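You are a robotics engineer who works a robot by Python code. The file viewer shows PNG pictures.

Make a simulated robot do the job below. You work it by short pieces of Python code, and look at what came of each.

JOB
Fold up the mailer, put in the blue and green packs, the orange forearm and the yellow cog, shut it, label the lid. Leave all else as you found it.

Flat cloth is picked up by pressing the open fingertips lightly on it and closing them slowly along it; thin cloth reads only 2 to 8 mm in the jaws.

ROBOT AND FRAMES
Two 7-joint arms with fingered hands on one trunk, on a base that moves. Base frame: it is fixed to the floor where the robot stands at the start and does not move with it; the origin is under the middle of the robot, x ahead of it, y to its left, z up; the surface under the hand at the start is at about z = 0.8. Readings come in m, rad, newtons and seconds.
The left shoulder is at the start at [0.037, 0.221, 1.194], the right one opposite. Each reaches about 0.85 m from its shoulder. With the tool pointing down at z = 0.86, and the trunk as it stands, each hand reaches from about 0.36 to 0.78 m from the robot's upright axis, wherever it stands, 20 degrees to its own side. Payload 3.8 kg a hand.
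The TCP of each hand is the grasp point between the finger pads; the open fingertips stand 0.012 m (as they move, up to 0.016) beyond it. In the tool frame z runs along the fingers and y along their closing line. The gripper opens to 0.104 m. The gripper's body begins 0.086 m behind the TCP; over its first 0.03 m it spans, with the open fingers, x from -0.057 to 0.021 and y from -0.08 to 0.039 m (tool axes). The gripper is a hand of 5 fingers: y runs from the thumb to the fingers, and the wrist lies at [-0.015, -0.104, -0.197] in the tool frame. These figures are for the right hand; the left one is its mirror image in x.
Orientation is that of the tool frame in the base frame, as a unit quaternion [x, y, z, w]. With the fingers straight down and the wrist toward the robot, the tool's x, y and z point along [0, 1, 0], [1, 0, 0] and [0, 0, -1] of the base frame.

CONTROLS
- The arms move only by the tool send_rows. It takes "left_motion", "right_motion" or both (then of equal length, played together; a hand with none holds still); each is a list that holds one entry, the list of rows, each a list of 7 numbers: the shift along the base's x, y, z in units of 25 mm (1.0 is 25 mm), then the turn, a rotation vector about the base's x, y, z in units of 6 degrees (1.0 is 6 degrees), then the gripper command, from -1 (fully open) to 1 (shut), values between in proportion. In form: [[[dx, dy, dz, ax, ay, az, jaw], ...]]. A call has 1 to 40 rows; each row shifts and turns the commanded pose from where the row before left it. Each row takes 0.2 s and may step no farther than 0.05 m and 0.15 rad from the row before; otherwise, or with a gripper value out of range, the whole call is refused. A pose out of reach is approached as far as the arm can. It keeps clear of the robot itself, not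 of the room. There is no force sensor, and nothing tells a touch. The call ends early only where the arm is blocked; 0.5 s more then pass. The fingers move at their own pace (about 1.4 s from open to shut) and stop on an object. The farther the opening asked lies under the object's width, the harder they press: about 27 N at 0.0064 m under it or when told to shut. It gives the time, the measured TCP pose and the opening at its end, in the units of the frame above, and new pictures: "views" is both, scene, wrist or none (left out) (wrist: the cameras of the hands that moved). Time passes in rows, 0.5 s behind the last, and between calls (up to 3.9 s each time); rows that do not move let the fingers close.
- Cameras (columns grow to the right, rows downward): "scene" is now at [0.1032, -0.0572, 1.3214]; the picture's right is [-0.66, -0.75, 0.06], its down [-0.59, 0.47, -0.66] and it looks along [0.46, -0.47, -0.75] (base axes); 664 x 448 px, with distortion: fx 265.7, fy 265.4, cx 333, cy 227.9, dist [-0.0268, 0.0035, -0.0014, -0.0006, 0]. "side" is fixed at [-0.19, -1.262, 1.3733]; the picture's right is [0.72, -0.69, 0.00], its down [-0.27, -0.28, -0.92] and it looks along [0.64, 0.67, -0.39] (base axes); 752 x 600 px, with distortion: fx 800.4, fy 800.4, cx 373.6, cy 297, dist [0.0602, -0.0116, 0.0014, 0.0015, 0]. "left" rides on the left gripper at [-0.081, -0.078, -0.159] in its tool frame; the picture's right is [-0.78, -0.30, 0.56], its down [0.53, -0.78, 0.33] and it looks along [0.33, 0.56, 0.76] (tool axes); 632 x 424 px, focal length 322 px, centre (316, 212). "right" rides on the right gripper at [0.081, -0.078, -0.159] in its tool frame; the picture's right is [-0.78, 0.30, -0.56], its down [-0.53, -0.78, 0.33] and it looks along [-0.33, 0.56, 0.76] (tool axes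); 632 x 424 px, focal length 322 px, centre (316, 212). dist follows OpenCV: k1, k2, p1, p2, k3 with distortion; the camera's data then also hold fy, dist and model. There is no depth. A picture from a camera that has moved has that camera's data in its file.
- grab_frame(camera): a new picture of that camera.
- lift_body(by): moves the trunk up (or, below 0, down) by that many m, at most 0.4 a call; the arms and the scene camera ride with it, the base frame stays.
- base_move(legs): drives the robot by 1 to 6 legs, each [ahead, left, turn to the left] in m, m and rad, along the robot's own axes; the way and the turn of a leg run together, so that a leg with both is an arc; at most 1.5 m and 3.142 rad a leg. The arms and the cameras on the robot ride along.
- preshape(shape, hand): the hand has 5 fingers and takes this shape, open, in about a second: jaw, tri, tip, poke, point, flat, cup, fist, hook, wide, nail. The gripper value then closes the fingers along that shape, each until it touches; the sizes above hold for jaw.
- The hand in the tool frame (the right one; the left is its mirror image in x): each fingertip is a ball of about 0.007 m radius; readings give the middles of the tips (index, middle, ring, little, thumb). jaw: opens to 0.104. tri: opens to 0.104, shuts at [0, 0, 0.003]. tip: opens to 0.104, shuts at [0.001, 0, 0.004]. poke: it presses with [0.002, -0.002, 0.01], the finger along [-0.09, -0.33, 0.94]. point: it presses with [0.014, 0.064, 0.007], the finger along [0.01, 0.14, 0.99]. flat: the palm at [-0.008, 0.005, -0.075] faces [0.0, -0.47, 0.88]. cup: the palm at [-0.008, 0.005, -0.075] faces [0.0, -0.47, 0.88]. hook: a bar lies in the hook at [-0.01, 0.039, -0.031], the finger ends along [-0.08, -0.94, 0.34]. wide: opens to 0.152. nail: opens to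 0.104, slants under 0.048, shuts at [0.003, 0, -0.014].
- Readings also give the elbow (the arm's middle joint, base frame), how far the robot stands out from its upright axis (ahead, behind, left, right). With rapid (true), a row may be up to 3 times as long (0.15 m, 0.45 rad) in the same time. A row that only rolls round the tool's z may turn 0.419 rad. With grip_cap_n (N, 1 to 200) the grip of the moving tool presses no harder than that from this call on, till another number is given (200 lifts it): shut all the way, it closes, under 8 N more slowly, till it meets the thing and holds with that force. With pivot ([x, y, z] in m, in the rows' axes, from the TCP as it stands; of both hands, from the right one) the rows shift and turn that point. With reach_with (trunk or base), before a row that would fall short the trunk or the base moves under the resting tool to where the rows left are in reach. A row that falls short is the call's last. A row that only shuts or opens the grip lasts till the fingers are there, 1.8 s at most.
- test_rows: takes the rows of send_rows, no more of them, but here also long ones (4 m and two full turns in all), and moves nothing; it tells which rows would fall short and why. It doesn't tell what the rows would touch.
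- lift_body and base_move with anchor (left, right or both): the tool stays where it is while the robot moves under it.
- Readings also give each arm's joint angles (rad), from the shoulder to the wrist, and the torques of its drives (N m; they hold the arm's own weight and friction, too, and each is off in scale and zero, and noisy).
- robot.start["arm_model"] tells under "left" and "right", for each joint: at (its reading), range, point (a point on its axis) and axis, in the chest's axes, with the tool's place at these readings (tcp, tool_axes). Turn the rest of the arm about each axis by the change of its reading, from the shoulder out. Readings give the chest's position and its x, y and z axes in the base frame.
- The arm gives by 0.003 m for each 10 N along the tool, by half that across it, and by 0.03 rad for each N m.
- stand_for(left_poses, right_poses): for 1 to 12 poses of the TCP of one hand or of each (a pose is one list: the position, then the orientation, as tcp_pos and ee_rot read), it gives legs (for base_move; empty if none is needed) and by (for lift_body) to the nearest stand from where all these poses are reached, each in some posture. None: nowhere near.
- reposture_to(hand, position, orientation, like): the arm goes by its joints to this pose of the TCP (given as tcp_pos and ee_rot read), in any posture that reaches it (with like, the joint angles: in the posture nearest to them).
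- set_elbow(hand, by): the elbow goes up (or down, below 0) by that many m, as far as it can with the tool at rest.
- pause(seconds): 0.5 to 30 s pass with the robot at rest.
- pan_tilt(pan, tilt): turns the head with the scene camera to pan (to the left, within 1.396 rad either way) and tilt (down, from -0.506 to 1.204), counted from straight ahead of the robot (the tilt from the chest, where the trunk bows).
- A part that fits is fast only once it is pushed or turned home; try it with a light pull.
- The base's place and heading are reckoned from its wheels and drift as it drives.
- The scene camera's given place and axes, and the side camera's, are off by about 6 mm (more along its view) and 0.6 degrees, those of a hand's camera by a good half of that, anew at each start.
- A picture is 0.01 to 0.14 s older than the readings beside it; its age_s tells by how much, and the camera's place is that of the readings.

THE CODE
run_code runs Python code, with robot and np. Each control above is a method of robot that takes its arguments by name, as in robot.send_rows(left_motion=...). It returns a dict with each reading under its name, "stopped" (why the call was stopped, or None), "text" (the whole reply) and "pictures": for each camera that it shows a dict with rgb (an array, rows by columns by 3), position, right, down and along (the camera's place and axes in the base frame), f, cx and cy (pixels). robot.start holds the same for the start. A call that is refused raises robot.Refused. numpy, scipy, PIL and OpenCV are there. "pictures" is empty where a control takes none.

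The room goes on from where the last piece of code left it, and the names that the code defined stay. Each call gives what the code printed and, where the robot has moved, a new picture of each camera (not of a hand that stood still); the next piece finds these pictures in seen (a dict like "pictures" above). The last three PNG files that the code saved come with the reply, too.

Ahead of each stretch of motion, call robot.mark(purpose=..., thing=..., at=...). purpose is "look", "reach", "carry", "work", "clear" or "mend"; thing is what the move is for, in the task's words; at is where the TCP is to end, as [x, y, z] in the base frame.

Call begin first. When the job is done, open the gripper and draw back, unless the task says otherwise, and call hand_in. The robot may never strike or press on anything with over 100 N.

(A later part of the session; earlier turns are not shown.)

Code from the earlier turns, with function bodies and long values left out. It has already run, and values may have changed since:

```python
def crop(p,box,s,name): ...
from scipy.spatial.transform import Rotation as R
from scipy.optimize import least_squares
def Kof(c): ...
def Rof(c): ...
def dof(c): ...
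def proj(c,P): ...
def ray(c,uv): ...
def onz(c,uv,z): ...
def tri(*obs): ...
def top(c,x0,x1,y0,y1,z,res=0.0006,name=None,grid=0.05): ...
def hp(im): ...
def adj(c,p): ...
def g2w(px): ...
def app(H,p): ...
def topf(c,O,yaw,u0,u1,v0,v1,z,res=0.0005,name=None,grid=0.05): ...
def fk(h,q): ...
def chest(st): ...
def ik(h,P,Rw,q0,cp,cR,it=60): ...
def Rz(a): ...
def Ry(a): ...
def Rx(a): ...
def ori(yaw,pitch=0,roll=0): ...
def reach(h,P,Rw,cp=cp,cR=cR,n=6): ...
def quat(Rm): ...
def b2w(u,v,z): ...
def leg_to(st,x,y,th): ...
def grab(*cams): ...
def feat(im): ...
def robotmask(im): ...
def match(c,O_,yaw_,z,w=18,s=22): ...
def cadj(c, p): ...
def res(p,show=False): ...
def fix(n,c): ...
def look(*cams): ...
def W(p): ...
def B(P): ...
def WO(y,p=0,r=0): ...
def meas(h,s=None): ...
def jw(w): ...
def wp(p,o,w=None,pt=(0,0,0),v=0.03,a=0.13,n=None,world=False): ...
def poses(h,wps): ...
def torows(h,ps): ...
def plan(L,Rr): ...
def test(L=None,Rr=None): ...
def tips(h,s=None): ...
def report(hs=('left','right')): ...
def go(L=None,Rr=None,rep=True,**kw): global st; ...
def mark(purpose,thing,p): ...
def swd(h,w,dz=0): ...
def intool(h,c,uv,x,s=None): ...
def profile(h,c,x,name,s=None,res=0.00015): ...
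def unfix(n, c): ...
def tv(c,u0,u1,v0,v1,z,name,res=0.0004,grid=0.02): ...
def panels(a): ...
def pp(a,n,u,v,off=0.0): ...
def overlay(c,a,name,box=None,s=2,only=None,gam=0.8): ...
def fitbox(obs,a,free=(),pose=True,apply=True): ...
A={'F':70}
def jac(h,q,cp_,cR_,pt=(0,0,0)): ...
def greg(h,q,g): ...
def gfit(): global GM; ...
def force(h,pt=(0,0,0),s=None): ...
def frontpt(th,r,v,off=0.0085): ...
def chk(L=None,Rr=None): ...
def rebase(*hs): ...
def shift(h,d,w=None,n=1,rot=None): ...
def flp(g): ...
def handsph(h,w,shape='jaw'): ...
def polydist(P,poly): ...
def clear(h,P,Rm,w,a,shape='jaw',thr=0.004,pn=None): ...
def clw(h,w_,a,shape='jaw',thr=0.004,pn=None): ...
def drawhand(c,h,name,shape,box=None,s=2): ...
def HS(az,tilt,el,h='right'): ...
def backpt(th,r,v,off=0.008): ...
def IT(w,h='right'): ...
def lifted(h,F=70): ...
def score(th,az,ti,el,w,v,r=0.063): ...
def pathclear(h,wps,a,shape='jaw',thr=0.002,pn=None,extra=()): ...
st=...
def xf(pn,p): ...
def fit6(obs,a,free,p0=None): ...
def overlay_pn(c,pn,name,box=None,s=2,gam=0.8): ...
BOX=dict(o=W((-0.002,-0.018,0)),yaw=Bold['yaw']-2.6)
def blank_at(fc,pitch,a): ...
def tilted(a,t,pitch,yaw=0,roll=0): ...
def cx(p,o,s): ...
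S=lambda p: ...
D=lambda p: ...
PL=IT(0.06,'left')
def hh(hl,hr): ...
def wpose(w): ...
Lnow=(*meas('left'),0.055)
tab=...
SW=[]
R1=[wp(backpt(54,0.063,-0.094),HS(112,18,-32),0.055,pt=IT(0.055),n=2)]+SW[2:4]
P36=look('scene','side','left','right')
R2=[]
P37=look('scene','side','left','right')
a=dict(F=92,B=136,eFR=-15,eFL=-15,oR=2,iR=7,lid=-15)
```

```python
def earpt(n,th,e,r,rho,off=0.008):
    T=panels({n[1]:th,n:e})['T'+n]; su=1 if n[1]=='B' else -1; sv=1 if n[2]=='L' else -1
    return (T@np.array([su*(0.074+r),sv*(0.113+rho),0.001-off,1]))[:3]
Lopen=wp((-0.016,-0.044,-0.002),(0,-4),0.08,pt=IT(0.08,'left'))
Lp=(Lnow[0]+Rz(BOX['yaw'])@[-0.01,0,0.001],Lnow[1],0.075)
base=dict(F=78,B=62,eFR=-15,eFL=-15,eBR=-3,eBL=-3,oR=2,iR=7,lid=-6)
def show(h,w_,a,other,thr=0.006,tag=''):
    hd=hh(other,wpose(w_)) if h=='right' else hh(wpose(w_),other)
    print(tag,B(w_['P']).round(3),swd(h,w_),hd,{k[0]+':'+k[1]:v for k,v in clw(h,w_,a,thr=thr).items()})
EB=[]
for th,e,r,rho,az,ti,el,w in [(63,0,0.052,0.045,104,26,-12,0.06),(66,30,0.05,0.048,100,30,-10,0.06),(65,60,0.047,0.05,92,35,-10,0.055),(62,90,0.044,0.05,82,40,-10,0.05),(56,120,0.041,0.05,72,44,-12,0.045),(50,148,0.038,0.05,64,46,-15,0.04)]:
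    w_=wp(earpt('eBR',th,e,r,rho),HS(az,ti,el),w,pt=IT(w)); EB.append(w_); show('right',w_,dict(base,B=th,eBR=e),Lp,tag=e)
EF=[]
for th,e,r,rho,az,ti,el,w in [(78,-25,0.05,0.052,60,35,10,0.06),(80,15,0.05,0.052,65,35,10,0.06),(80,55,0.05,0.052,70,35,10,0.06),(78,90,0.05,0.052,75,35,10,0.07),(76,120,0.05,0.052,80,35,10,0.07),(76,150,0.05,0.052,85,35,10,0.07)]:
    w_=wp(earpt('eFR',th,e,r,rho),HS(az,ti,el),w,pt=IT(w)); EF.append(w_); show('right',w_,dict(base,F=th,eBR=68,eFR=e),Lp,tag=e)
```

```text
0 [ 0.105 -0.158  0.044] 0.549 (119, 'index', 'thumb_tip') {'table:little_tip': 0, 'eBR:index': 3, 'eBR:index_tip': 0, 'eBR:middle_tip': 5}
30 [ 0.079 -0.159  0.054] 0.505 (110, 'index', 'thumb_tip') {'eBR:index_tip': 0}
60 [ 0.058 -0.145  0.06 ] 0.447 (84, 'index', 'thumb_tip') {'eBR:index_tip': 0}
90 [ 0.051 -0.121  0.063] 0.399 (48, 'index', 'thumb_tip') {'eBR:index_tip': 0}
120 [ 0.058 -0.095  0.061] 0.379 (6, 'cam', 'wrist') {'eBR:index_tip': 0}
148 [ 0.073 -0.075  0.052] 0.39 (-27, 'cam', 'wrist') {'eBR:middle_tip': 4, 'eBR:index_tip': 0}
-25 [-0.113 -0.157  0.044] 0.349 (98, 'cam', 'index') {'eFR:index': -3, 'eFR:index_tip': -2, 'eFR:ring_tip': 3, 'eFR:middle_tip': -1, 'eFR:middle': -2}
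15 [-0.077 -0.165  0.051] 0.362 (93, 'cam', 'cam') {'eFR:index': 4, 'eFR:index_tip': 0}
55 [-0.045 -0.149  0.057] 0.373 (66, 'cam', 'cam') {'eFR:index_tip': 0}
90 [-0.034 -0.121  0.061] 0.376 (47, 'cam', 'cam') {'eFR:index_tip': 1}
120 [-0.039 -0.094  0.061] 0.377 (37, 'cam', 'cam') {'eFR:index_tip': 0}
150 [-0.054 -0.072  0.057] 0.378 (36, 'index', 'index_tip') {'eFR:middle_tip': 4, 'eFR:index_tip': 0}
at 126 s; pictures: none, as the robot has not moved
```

```python
def TT(w,h='right'): return (0,-(w/2+0.008),0.0027)
def armsph(h,P=None,Rm=None,w=None,shape='jaw',elbow=None):
    if P is None: P,Rm=meas(h); w=st[h+'_grip_width']
    C,r,nm=handsph(h,w,shape); X=P+C@Rm.T
    wr=P+Rm@np.array([0.015 if h=='left' else -0.015,-0.104,-0.197]); el=np.array(st[h+'_elbow']) if elbow is None else elbow
    F=np.linspace(wr,el,9)[1:]; return np.vstack([X,F]),np.r_[r,np.full(8,0.036)]
def optseq(h,items,R_prev,other=None,ptf=IT,contact='index',m=0.005,mh=0.025,ws=0.35,wlim=(0.0,0.104),shape='jaw',obst=None,wn=0.05):
    """items: dict(p,a,R,w,cp) ; returns waypoints"""
    pns=[{k:(v[[0,1,5,6]] if k=='F' else v) for k,v in (it.get('pn') or panels(it['a'])).items() if k[0]!='T' and k[:4]!='slot' and np.abs(v[:,2]).max()>0.003} for it in items]
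    def build(x):
        out=[]
        for i,it in enumerate(items):
            w=float(np.clip(it['w']+x[4*i+3]*0.1,*wlim)); out.append(wp(it['p'],R.from_rotvec(x[4*i:4*i+3]).as_matrix()@it['R'],w,pt=ptf(w,h)))
        return out
    cache={}
    def one(i,xi,w_):
        key=(i,)+tuple(xi)
        if key in cache: return cache[key]
        P,Rm,w=wpose(w_); C,r,nm=handsph(h,w,shape); Xw=P+C@Rm.T; X=B(Xw); res=[np.maximum(0,m+0.002-(X[:,2]-r))*(~np.char.startswith(nm,contact+'_tip') if items[i].get('low') else 1)]
        for k,poly in pns[i].items():
            d=polydist(X,poly)-r-0.001; mm=np.full(len(r),m)
            if k in items[i].get('cp',()): mm[nm==contact+'_tip']=-1; mm[nm==contact]=m*0.5
            if k in items[i].get('skip',()): mm[:]=-1
            res.append(np.maximum(0,mm-d))
        for o_,mo in ((other,mh),(obst,0.012)):
            if o_ is not None: res.append(np.maximum(0,mo-(np.linalg.norm(Xw[:,None]-o_[0][None],axis=2)-r[:,None]-o_[1][None]).min(1)))
        cp,cR=chest(st); sh=cp+cR@np.array([0.0398,0.221*(1 if h=='left' else -1),0]); s_=np.linalg.norm(P+Rm@np.array([0.015 if h=='left' else -0.015,-0.104,-0.197])-sh)
        res.append([max(0,0.33-s_),max(0,s_-0.59)]); cache[key]=np.concatenate(res)*100; return cache[key]
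    def f(x):
        ws_=build(x); res=[]; Rp=R_prev
        for i,w_ in enumerate(ws_):
            res.append(one(i,x[4*i:4*i+4],w_))
            if Rp is not None: res.append(R.from_matrix(w_['R']@Rp.T).as_rotvec()*ws)
            Rp=w_['R']
            if i: res.append([(wpose(w_)[2]-wpose(ws_[i-1])[2])*3])
        return np.concatenate(res+[x*wn])
    s_=least_squares(f,np.zeros(4*len(items)),diff_step=None,max_nfev=40,x_scale=0.3); return build(s_.x)
def HSinv(Rm,h='right'):
    s_=least_squares(lambda p:R.from_matrix(HS(*p,h)@Rm.T).as_rotvec(),[90,30,0]); return s_.x.round(0)
oth=armsph('left',*Lp)
items=[]
for th,e,r,rho,az,ti,el,w in [(63,0,0.053,0.045,104,26,-12,0.06),(66,30,0.051,0.048,100,28,-10,0.06),(65,60,0.049,0.05,98,28,-10,0.055),(62,90,0.047,0.05,95,28,-10,0.05),(56,120,0.045,0.05,92,28,-12,0.045),(50,146,0.045,0.05,88,28,-15,0.04)]:
    items.append(dict(p=earpt('eBR',th,e,r,rho),a=dict(base,B=th,eBR=e),R=HS(az,ti,el),w=w,cp=('eBR',)))
import time; t0=time.time()
EB=optseq('right',items,HS(110,26,0),oth); print(time.time()-t0)
for w_,it in zip(EB,items): show('right',w_,it['a'],Lp,tag=(HSinv(w_['R']),round(wpose(w_)[2],3)))
```

```text
5.921595811843872
(array([110.,  35.,  -6.]), 0.054) [ 0.105 -0.158  0.045] 0.558 (130, 'index', 'thumb_tip') {'eBR:index': 2, 'eBR:index_tip': 0}
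(array([110.,  37., -11.]), 0.054) [ 0.079 -0.159  0.055] 0.516 (120, 'index', 'thumb_tip') {'eBR:index_tip': 0}
(array([110.,  39., -16.]), 0.054) [ 0.059 -0.145  0.062] 0.477 (99, 'index', 'thumb_tip') {'eBR:index_tip': 0}
(array([110.,  42., -21.]), 0.054) [ 0.052 -0.121  0.066] 0.45 (70, 'index', 'thumb_tip') {'eBR:index_tip': 0}
(array([111.,  45., -27.]), 0.053) [ 0.06  -0.095  0.065] 0.441 (41, 'index', 'thumb_tip') {'eBR:index_tip': 0}
(array([114.,  48., -34.]), 0.054) [ 0.076 -0.076  0.058] 0.45 (27, 'index', 'thumb_tip') {'eBR:index': 6, 'eBR:index_tip': 0, 'eBR:middle_tip': 5}
at 126 s; pictures: none, as the robot has not moved
```

```python
it2=[dict(p=earpt('eBR',58,112,0.047,0.054),a=dict(base,B=58,eBR=112),R=HS(108,44,-24),w=0.055,cp=('eBR',)),
 dict(p=earpt('eBR',62,72,0.048,0.062),a=dict(base,B=62,eBR=72),R=HS(100,42,-15),w=0.055,cp=('eBR',)),
 dict(p=(-0.03,-0.185,0.06),a=dict(base,eBR=69),R=HS(85,40,-5),w=0.055),
 dict(p=(-0.105,-0.198,0.054),a=dict(base,eBR=69),R=HS(70,38,0),w=0.06),
 dict(p=(-0.121,-0.175,0.049),a=dict(base,eBR=69),R=HS(60,35,5),w=0.06)]
for th,e,r,rho,az,ti,el,w in [(78,-15,0.05,0.052,58,35,10,0.06),(80,20,0.05,0.052,62,35,10,0.06),(80,55,0.05,0.052,68,35,10,0.06),(78,90,0.05,0.052,75,35,10,0.06),(77,120,0.05,0.052,80,35,10,0.06),(76,150,0.05,0.052,85,35,10,0.06)]:
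    it2.append(dict(p=earpt('eFR',th,e,r,rho),a=dict(base,F=th,eBR=69,eFR=e),R=HS(az,ti,el),w=w,cp=('eFR',)))
EF=optseq('right',it2,EB[-1]['R'],oth)
for w_,it in zip(EF,it2): show('right',w_,it['a'],Lp,tag=(HSinv(w_['R']),round(wpose(w_)[2],3)))
RB=[wp(backpt(th,0.059,v),HS(az,ti,el),w,pt=IT(w)) for th,v,az,ti,el,w in [(118,-0.092,106,39,40,0.032),(92,-0.094,110,33,16,0.04),(72,-0.108,112,32,2,0.048)]]
for w_,th in zip(RB,(118,92,72)): show('right',w_,dict(base,B=th),Lp,tag=th)
chk(None,RB+EB); chk(None,RB+EB+EF)
```

```text
(array([105.,  47., -26.]), 0.052) [ 0.054 -0.1    0.069] 0.416 (38, 'index', 'thumb_tip') {'eBR:index_tip': 0}
(array([ 95.,  45., -19.]), 0.051) [ 0.047 -0.14   0.07 ] 0.406 (73, 'index', 'thumb_tip') {'eBR:index_tip': 0}
(array([ 86.,  43., -13.]), 0.049) [-0.03  -0.185  0.06 ] 0.364 (84, 'cam', 'cam') {'eFR:thumb_tip': 5}
(array([72., 40., -4.]), 0.056) [-0.105 -0.198  0.054] 0.33 (113, 'cam', 'thumb') {}
(array([58., 36.,  4.]), 0.062) [-0.121 -0.175  0.049] 0.33 (107, 'cam', 'index') {}
(array([44., 33., 10.]), 0.069) [-0.105 -0.161  0.046] 0.342 (84, 'thumb', 'thumb_tip') {'eFR:index': 2, 'eFR:index_tip': 0, 'eFR:middle_tip': 5}
(array([54., 34., 11.]), 0.065) [-0.073 -0.165  0.052] 0.35 (81, 'cam', 'cam') {'eFR:index_tip': 0}
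(array([61., 35., 12.]), 0.063) [-0.045 -0.149  0.057] 0.362 (58, 'cam', 'cam') {'eFR:index_tip': 0}
(array([67., 36., 14.]), 0.062) [-0.034 -0.121  0.061] 0.367 (39, 'cam', 'cam') {'eFR:index_tip': 0}
(array([70., 37., 16.]), 0.062) [-0.037 -0.094  0.061] 0.369 (31, 'thumb', 'thumb_tip') {'eFR:index_tip': 0}
(array([72., 39., 20.]), 0.063) [-0.054 -0.072  0.057] 0.366 (25, 'thumb', 'thumb_tip') {'eFR:middle_tip': 5, 'eFR:index_tip': 0}
118 [ 0.053 -0.092  0.057] 0.574 (62, 'index', 'index_tip') {'B:index_tip': 0, 'eBR:thumb': 4}
92 [ 0.08  -0.094  0.06 ] 0.566 (75, 'index', 'thumb_tip') {'B:index_tip': 0}
72 [ 0.1   -0.108  0.055] 0.565 (90, 'index', 'thumb_tip') {'B:index': 6, 'B:index_tip': 0, 'eBR:index': 4, 'eBR:index_tip': 1}
16 rows: ok
38 rows: ok
at 126 s; pictures: scene, side
```

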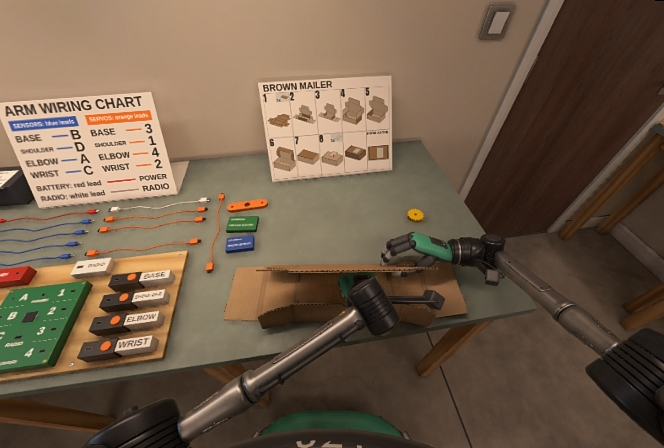

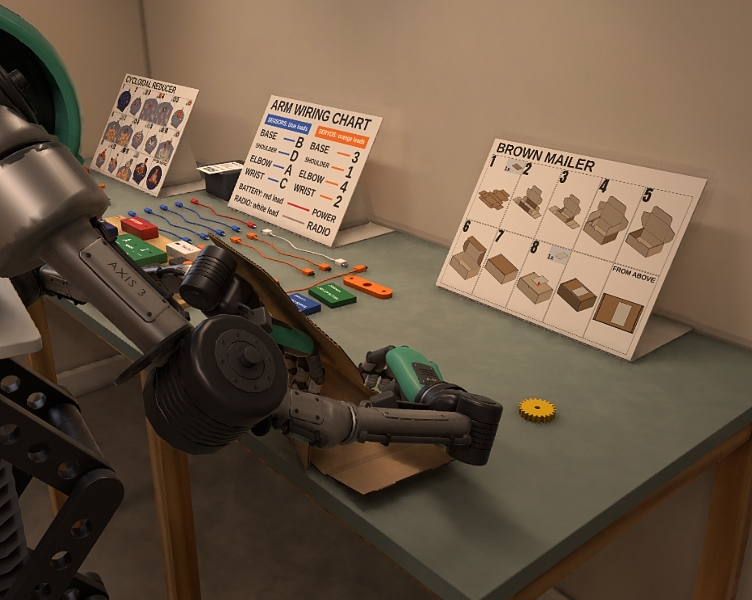

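```python
mark('reach','back right ear',EB[0])
Lopen['n']=4
go([4,Lopen],RB+EB[:1]); print(force('left',PL))
P38=look('scene','side','left','right')
a=dict(base)
overlay(P38['scene'],a,'a.png',(170,120,520,400),3); overlay(P38['side'],a,'b.png',(200,150,752,550),2); overlay(P38['right'],a,'c.png')
```

```text
left tcp [-0.0602 -0.0394  0.0145] err mm [ 2.5 -1.4  9.2] deg 1.7 w 0.0792 
   index [-0.0104 -0.0463  0.0083] thumb [-0.1022 -0.0387  0.0118] elbow [-0.31  0.26  0.17] 
   q [0.241, 0.094, -1.026, 1.777, -0.305, -1.496, 1.061] tau [0.45, 1.07, 0.96, 0.07, 1.27, -1.25, 0.05]
right tcp [ 0.0709 -0.1756  0.0481] err mm [-3.5 -1.4  3.1] deg 0.5 w 0.0537 
   index [ 0.1034 -0.1595  0.0484] thumb [ 0.0364 -0.1829  0.0487] elbow [-0.27 -0.38  0.29] 
   q [0.646, 0.845, -0.929, 1.14, 2.267, -0.906, -0.407] tau [13.56, 7.32, 4.91, 1.54, 0.88, -0.26, -0.01]
(array([ 0.9, -1.4, 16.5]), array([-0.  ,  0.55,  0.33,  0.36,  0.1 ,  0.02,  0.1 ]))
at 128 s; pictures: scene, right, left, side, a.png, b.png, c.png
```

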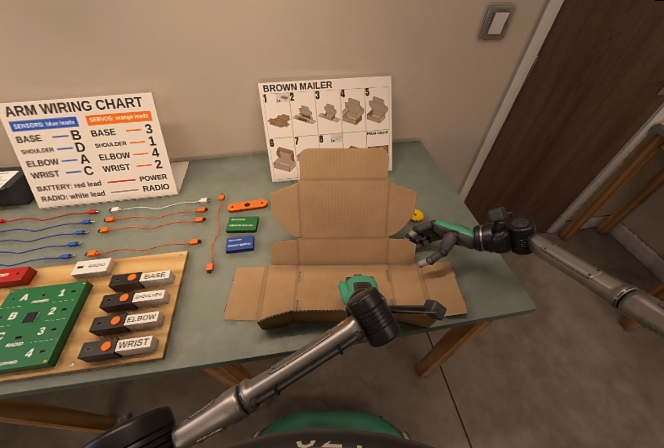

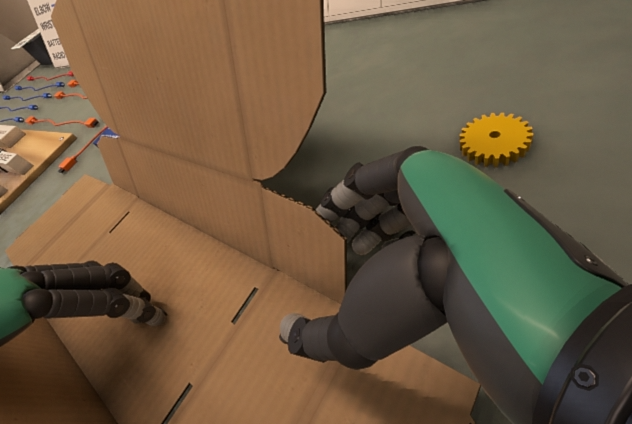

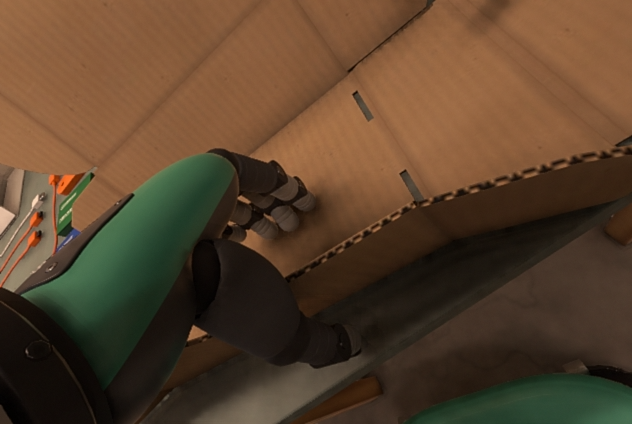

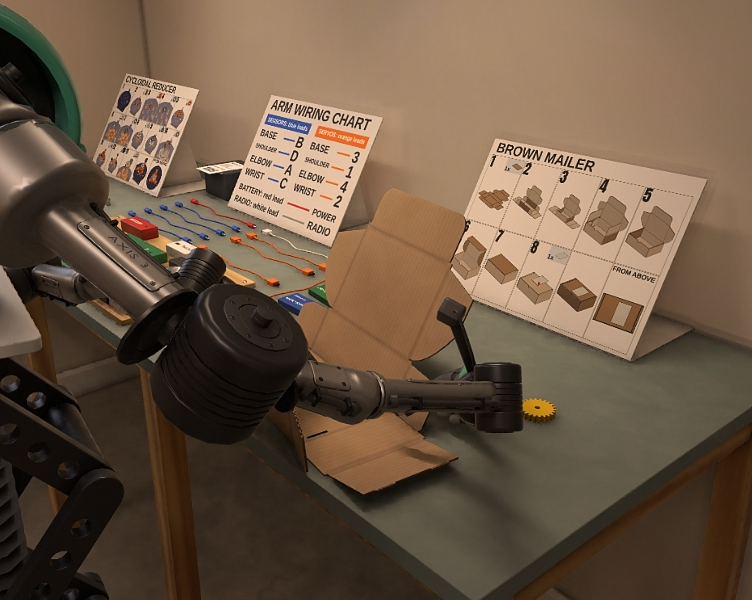

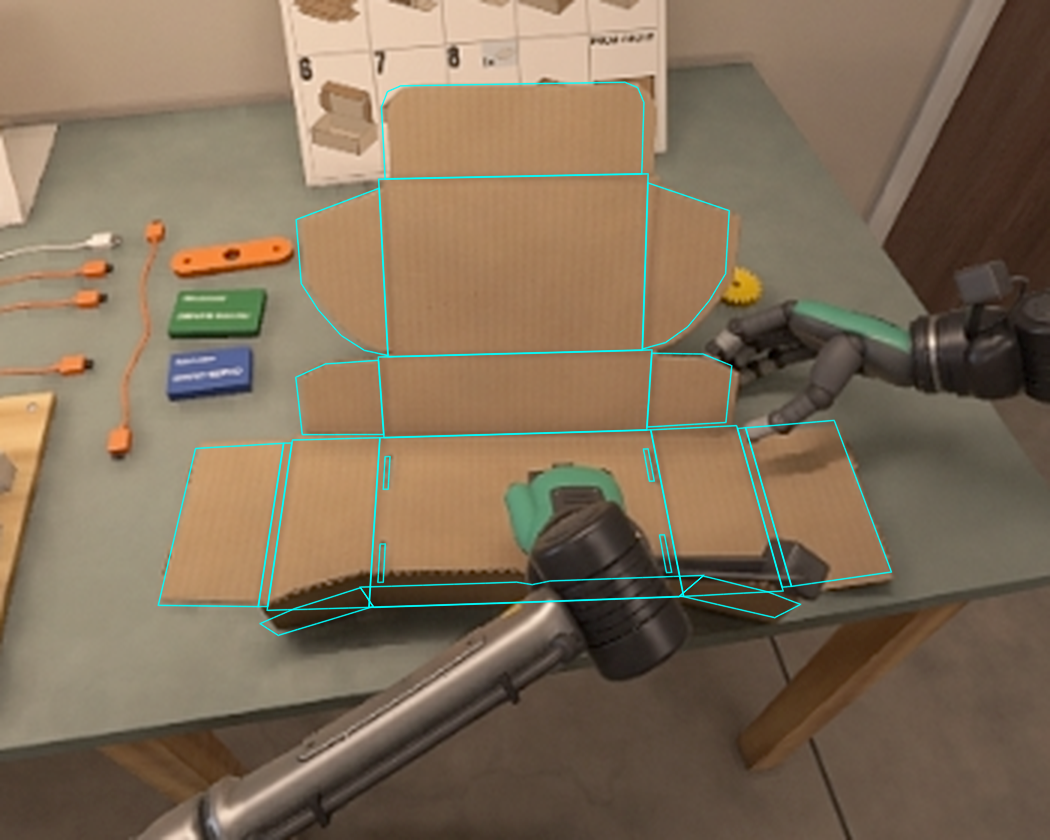

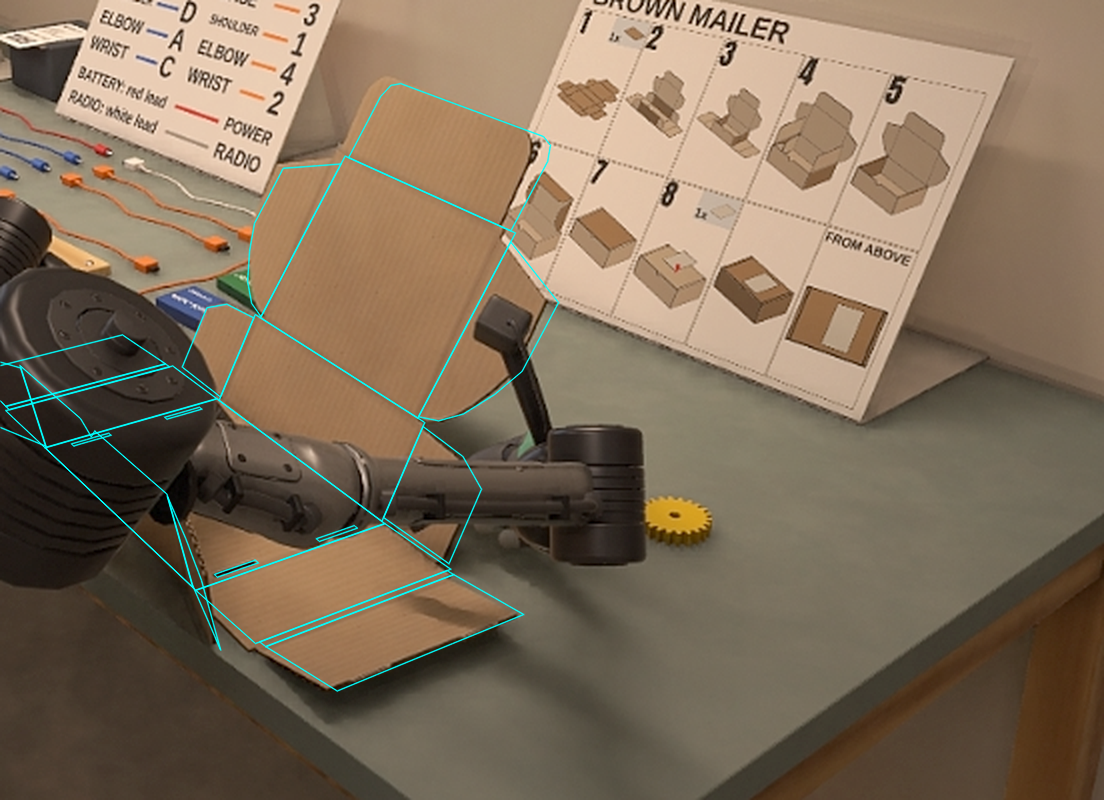

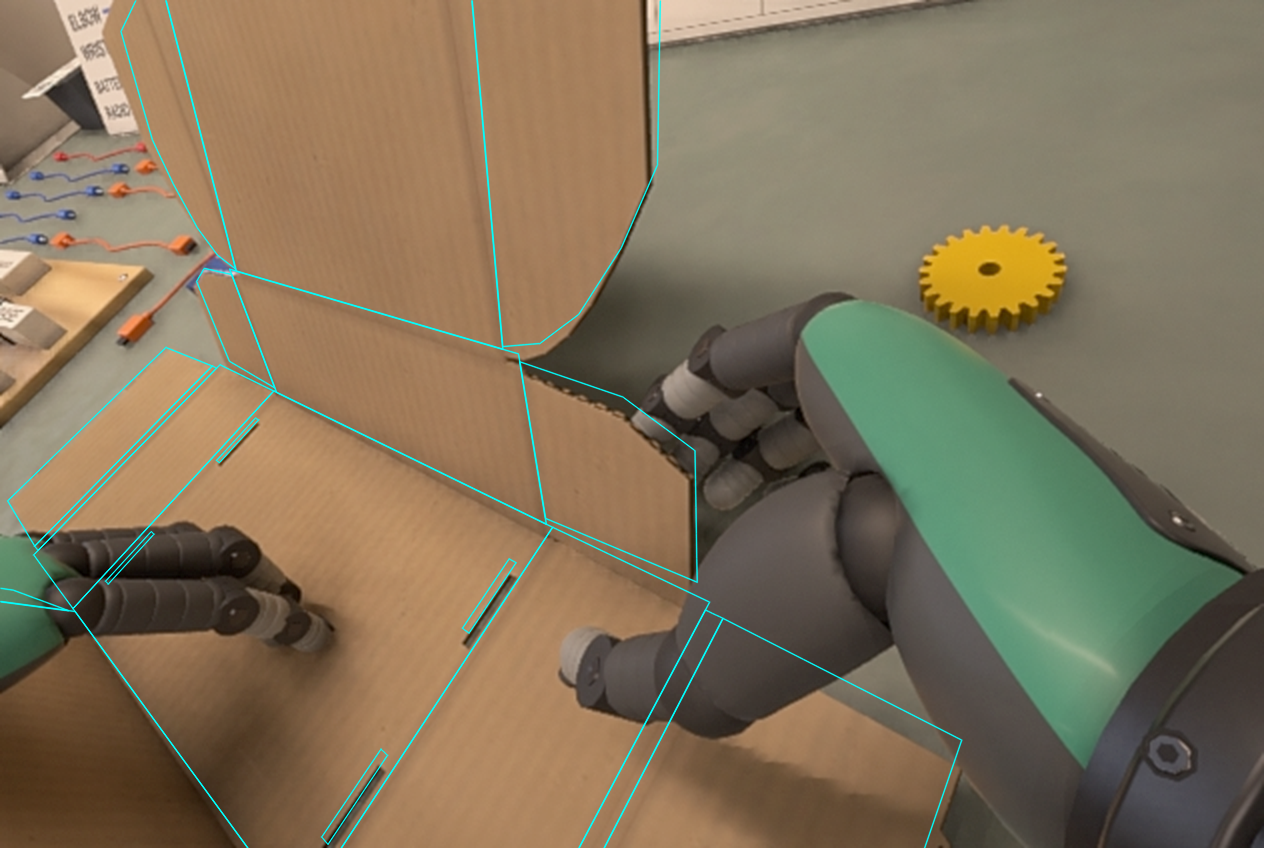

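```python
sc,sd,rc,lc=P38['scene'],P38['side'],P38['right'],P38['left']
S=lambda p:cx(p,(170,120),3); H2=lambda p:cx(p,(0,0),2)
A.clear(); A.update(base)
obs=[(rc,H2((513,577)),'base',0.055,-0.109),(rc,H2((468,643)),'base',0.024,-0.109),(rc,H2((382,767)),'base',-0.024,-0.109),(rc,H2((256,424)),'base',0.055,0.109),(rc,H2((222,462)),'base',0.024,0.109),
(lc,(355,93),'base',0.055,-0.109),(lc,(370,120),'base',0.024,-0.109),(lc,(403,172),'base',-0.024,-0.109),
(sc,S((197,445)),'iL',0.068,0.272),(sc,S((162,600)),'iL',-0.068,0.272),(sc,S((891,578)),'iR',-0.068,-0.272),(sd,D((334,688)),'iR',-0.068,-0.272),(sd,D((416,417)),'B',0.149,-0.108),(rc,H2((510,358)),'B',0.149,-0.108),(sd,D((343,152)),'lid',0.293,0.103)]
fitbox(obs,A,('B','lid','iR'))
rebase('right')
def remake(ws_,pts): 
    for w_,p in zip(ws_,pts): w_['P']=W(p)
remake(EB,[earpt('eBR',th,e,r,rho) for th,e,r,rho in [(64,0,0.051,0.045),(67,30,0.049,0.047),(66,60,0.047,0.049),(63,90,0.045,0.05),(57,120,0.043,0.05),(51,146,0.043,0.05)]])
mark('work','back right ear',EB[-1])
go(None,EB[1:]); print(force('right',EB[-1]['pt']))
P39=look('scene','side','left','right')
a=dict(A,B=52,eBR=144,F=84)
overlay(P39['scene'],a,'a.png',(170,120,520,400),3); overlay(P39['left'],a,'b.png'); overlay(P39['right'],a,'c.png')
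```

```text
shift [-0.0023 -0.0004] turn -0.74 {'B': np.float64(61.0), 'lid': np.float64(-2.2), 'iR': np.float64(9.0)} res [4.4 4.1 3.5 2.  2.6 2.5 3.7 3.4 0.6 1.8 1.  3.4 2.8 0.9 1.4]
right tcp [ 0.0442 -0.0842  0.0667] err mm [ 1.7 -1.9 -1.7] deg 0.4 w 0.0537 
   index [ 0.0769 -0.078   0.054 ] thumb [ 0.0105 -0.0812  0.0767] elbow [-0.25 -0.41  0.33] 
   q [0.894, 0.96, -1.286, 1.733, 1.297, -0.726, 1.009] tau [12.51, 4.05, 5.21, 1.58, 0.03, 0.78, 0.03]
(array([-1.1, -1.2,  2.7]), array([ 1.43, -0.01, -0.98,  0.06, -0.01, -0.01,  0.03]))
at 131 s; pictures: scene, right, left, side, a.png, b.png, c.png
```

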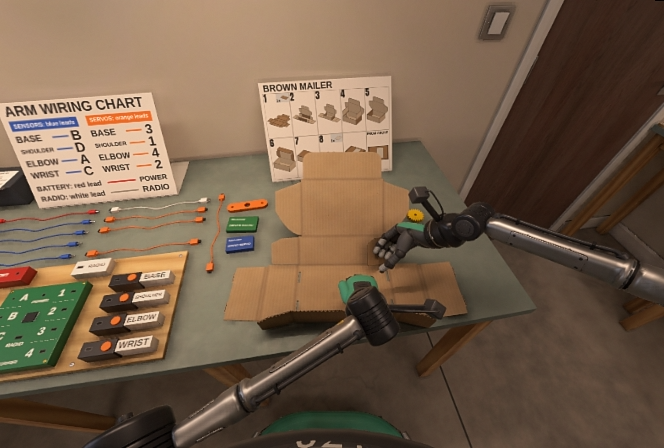

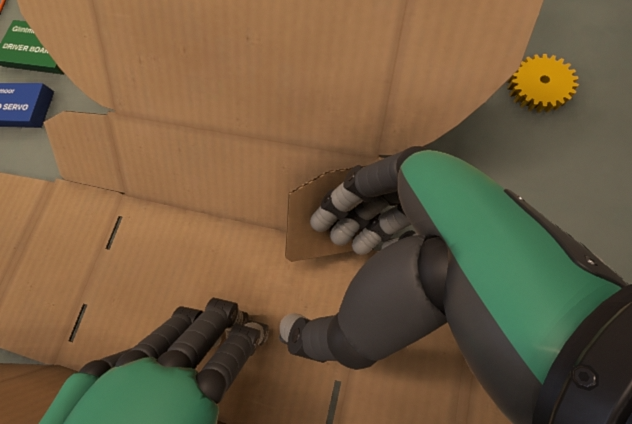

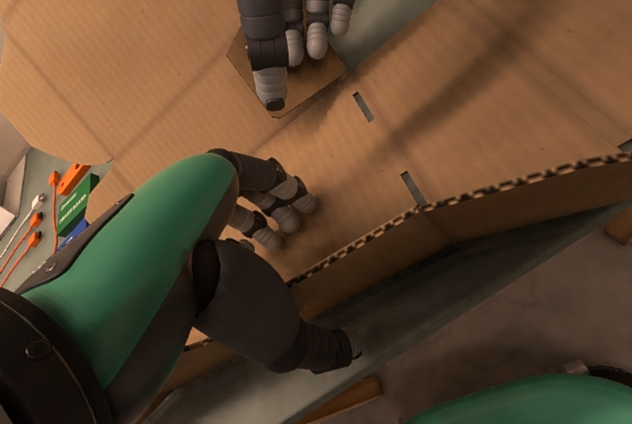

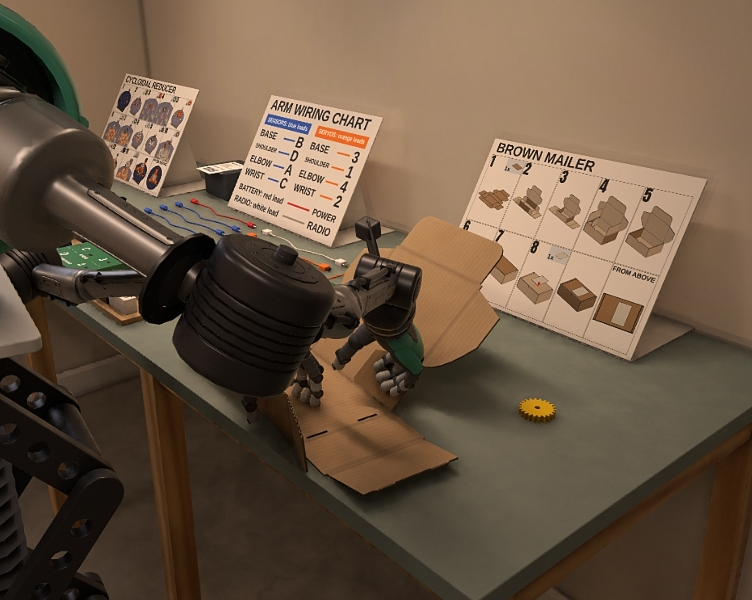

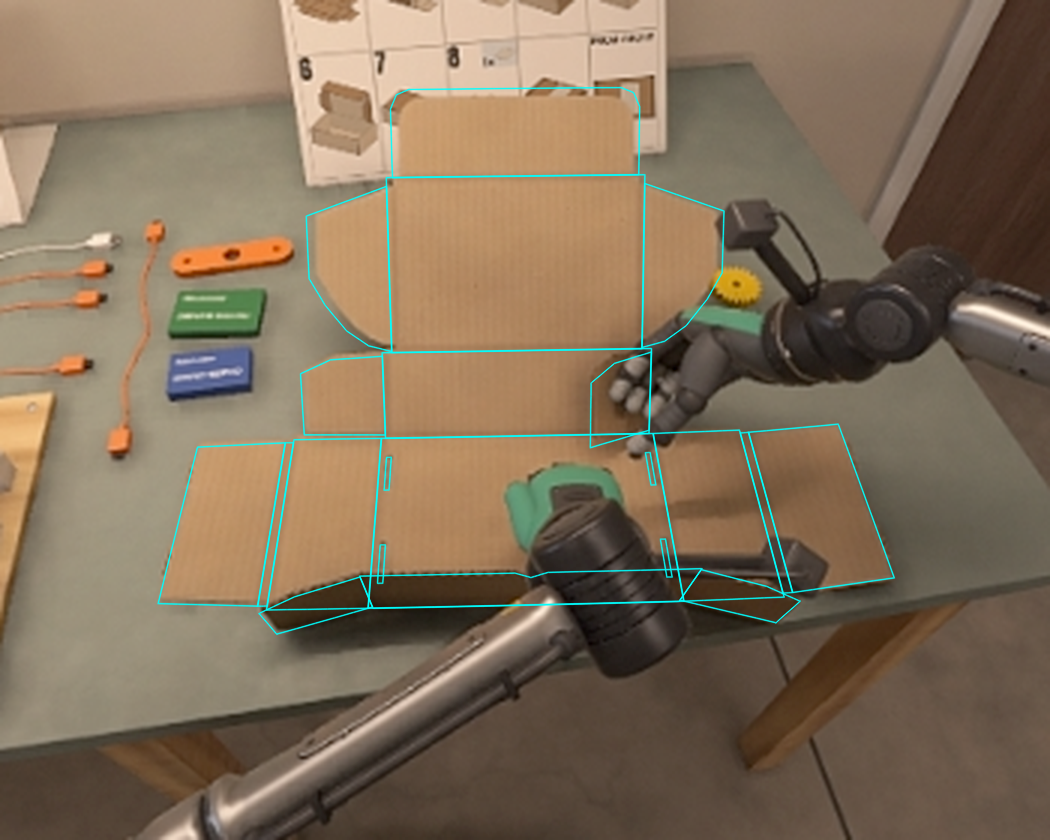

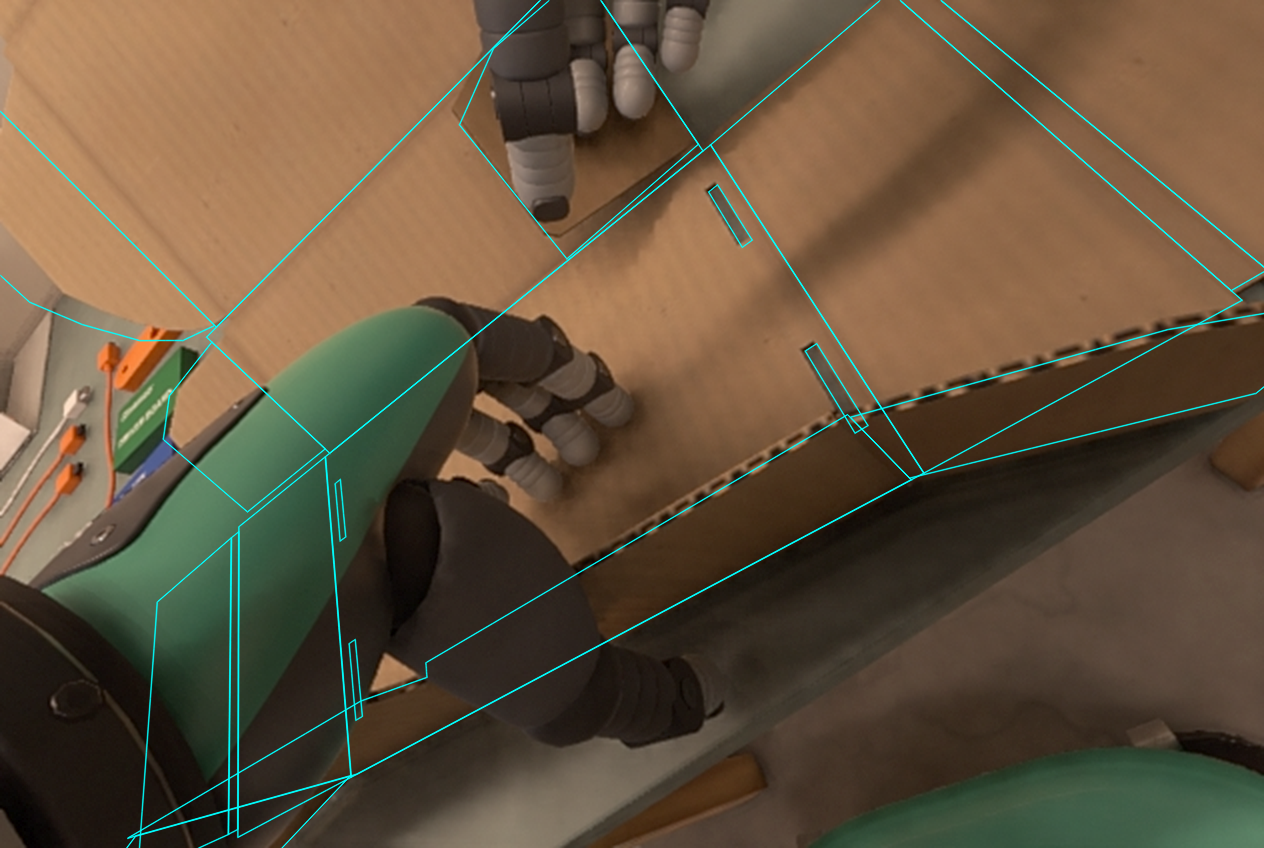

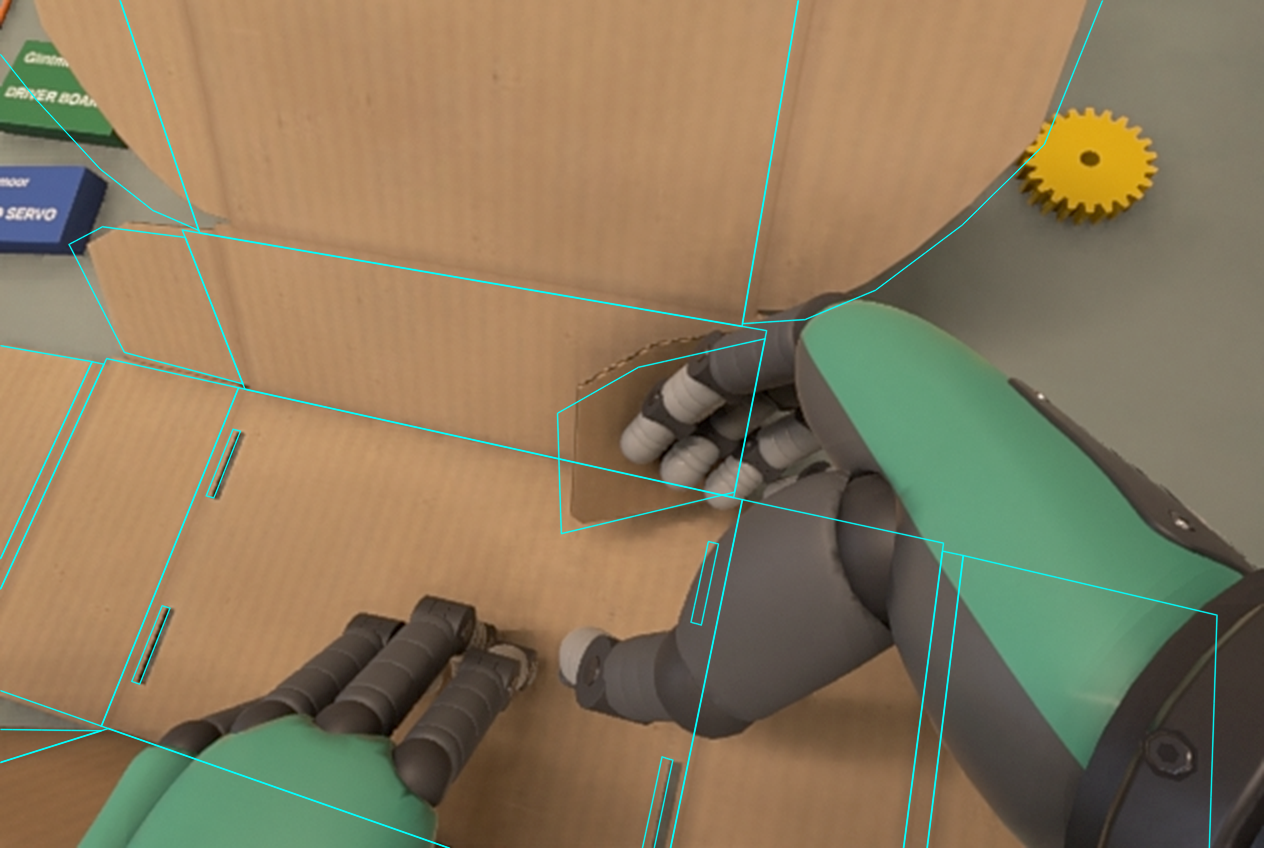

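```python
pts=[earpt('eBR',54,108,0.047,0.054),earpt('eBR',61,68,0.048,0.062),(-0.03,-0.185,0.06),(-0.100,-0.198,0.054),(-0.114,-0.177,0.049)]+[earpt('eFR',th,e,r,rho) for th,e,r,rho in [(84,-15,0.05,0.052),(86,20,0.05,0.052),(86,55,0.05,0.052),(84,90,0.05,0.052),(82,120,0.05,0.052),(80,150,0.05,0.052)]]
remake(EF,pts)
mark('reach','front right ear',EF[4])
go(None,EF[:5])
P40=look('scene','side','left','right')
a=dict(A,B=60,eBR=65,F=84)
overlay(P40['scene'],a,'a.png',(170,120,520,400),3); overlay(P40['left'],a,'b.png'); overlay(P40['right'],a,'c.png')
```

```text
right tcp [-0.1502 -0.1654  0.0424] err mm [ 0.2 -0.3 -1.7] deg 0.4 w 0.0608 
   index [-0.1137 -0.1769  0.0478] thumb [-0.1829 -0.1452  0.0383] elbow [-0.6  -0.32  0.31] 
   q [-1.019, 0.545, 0.065, 2.211, -0.998, 0.033, 2.438] tau [-3.14, 3.26, 1.73, 3.8, 0.07, 0.2, 0.06]
at 135 s; pictures: scene, right, side, a.png, b.png, c.png
```

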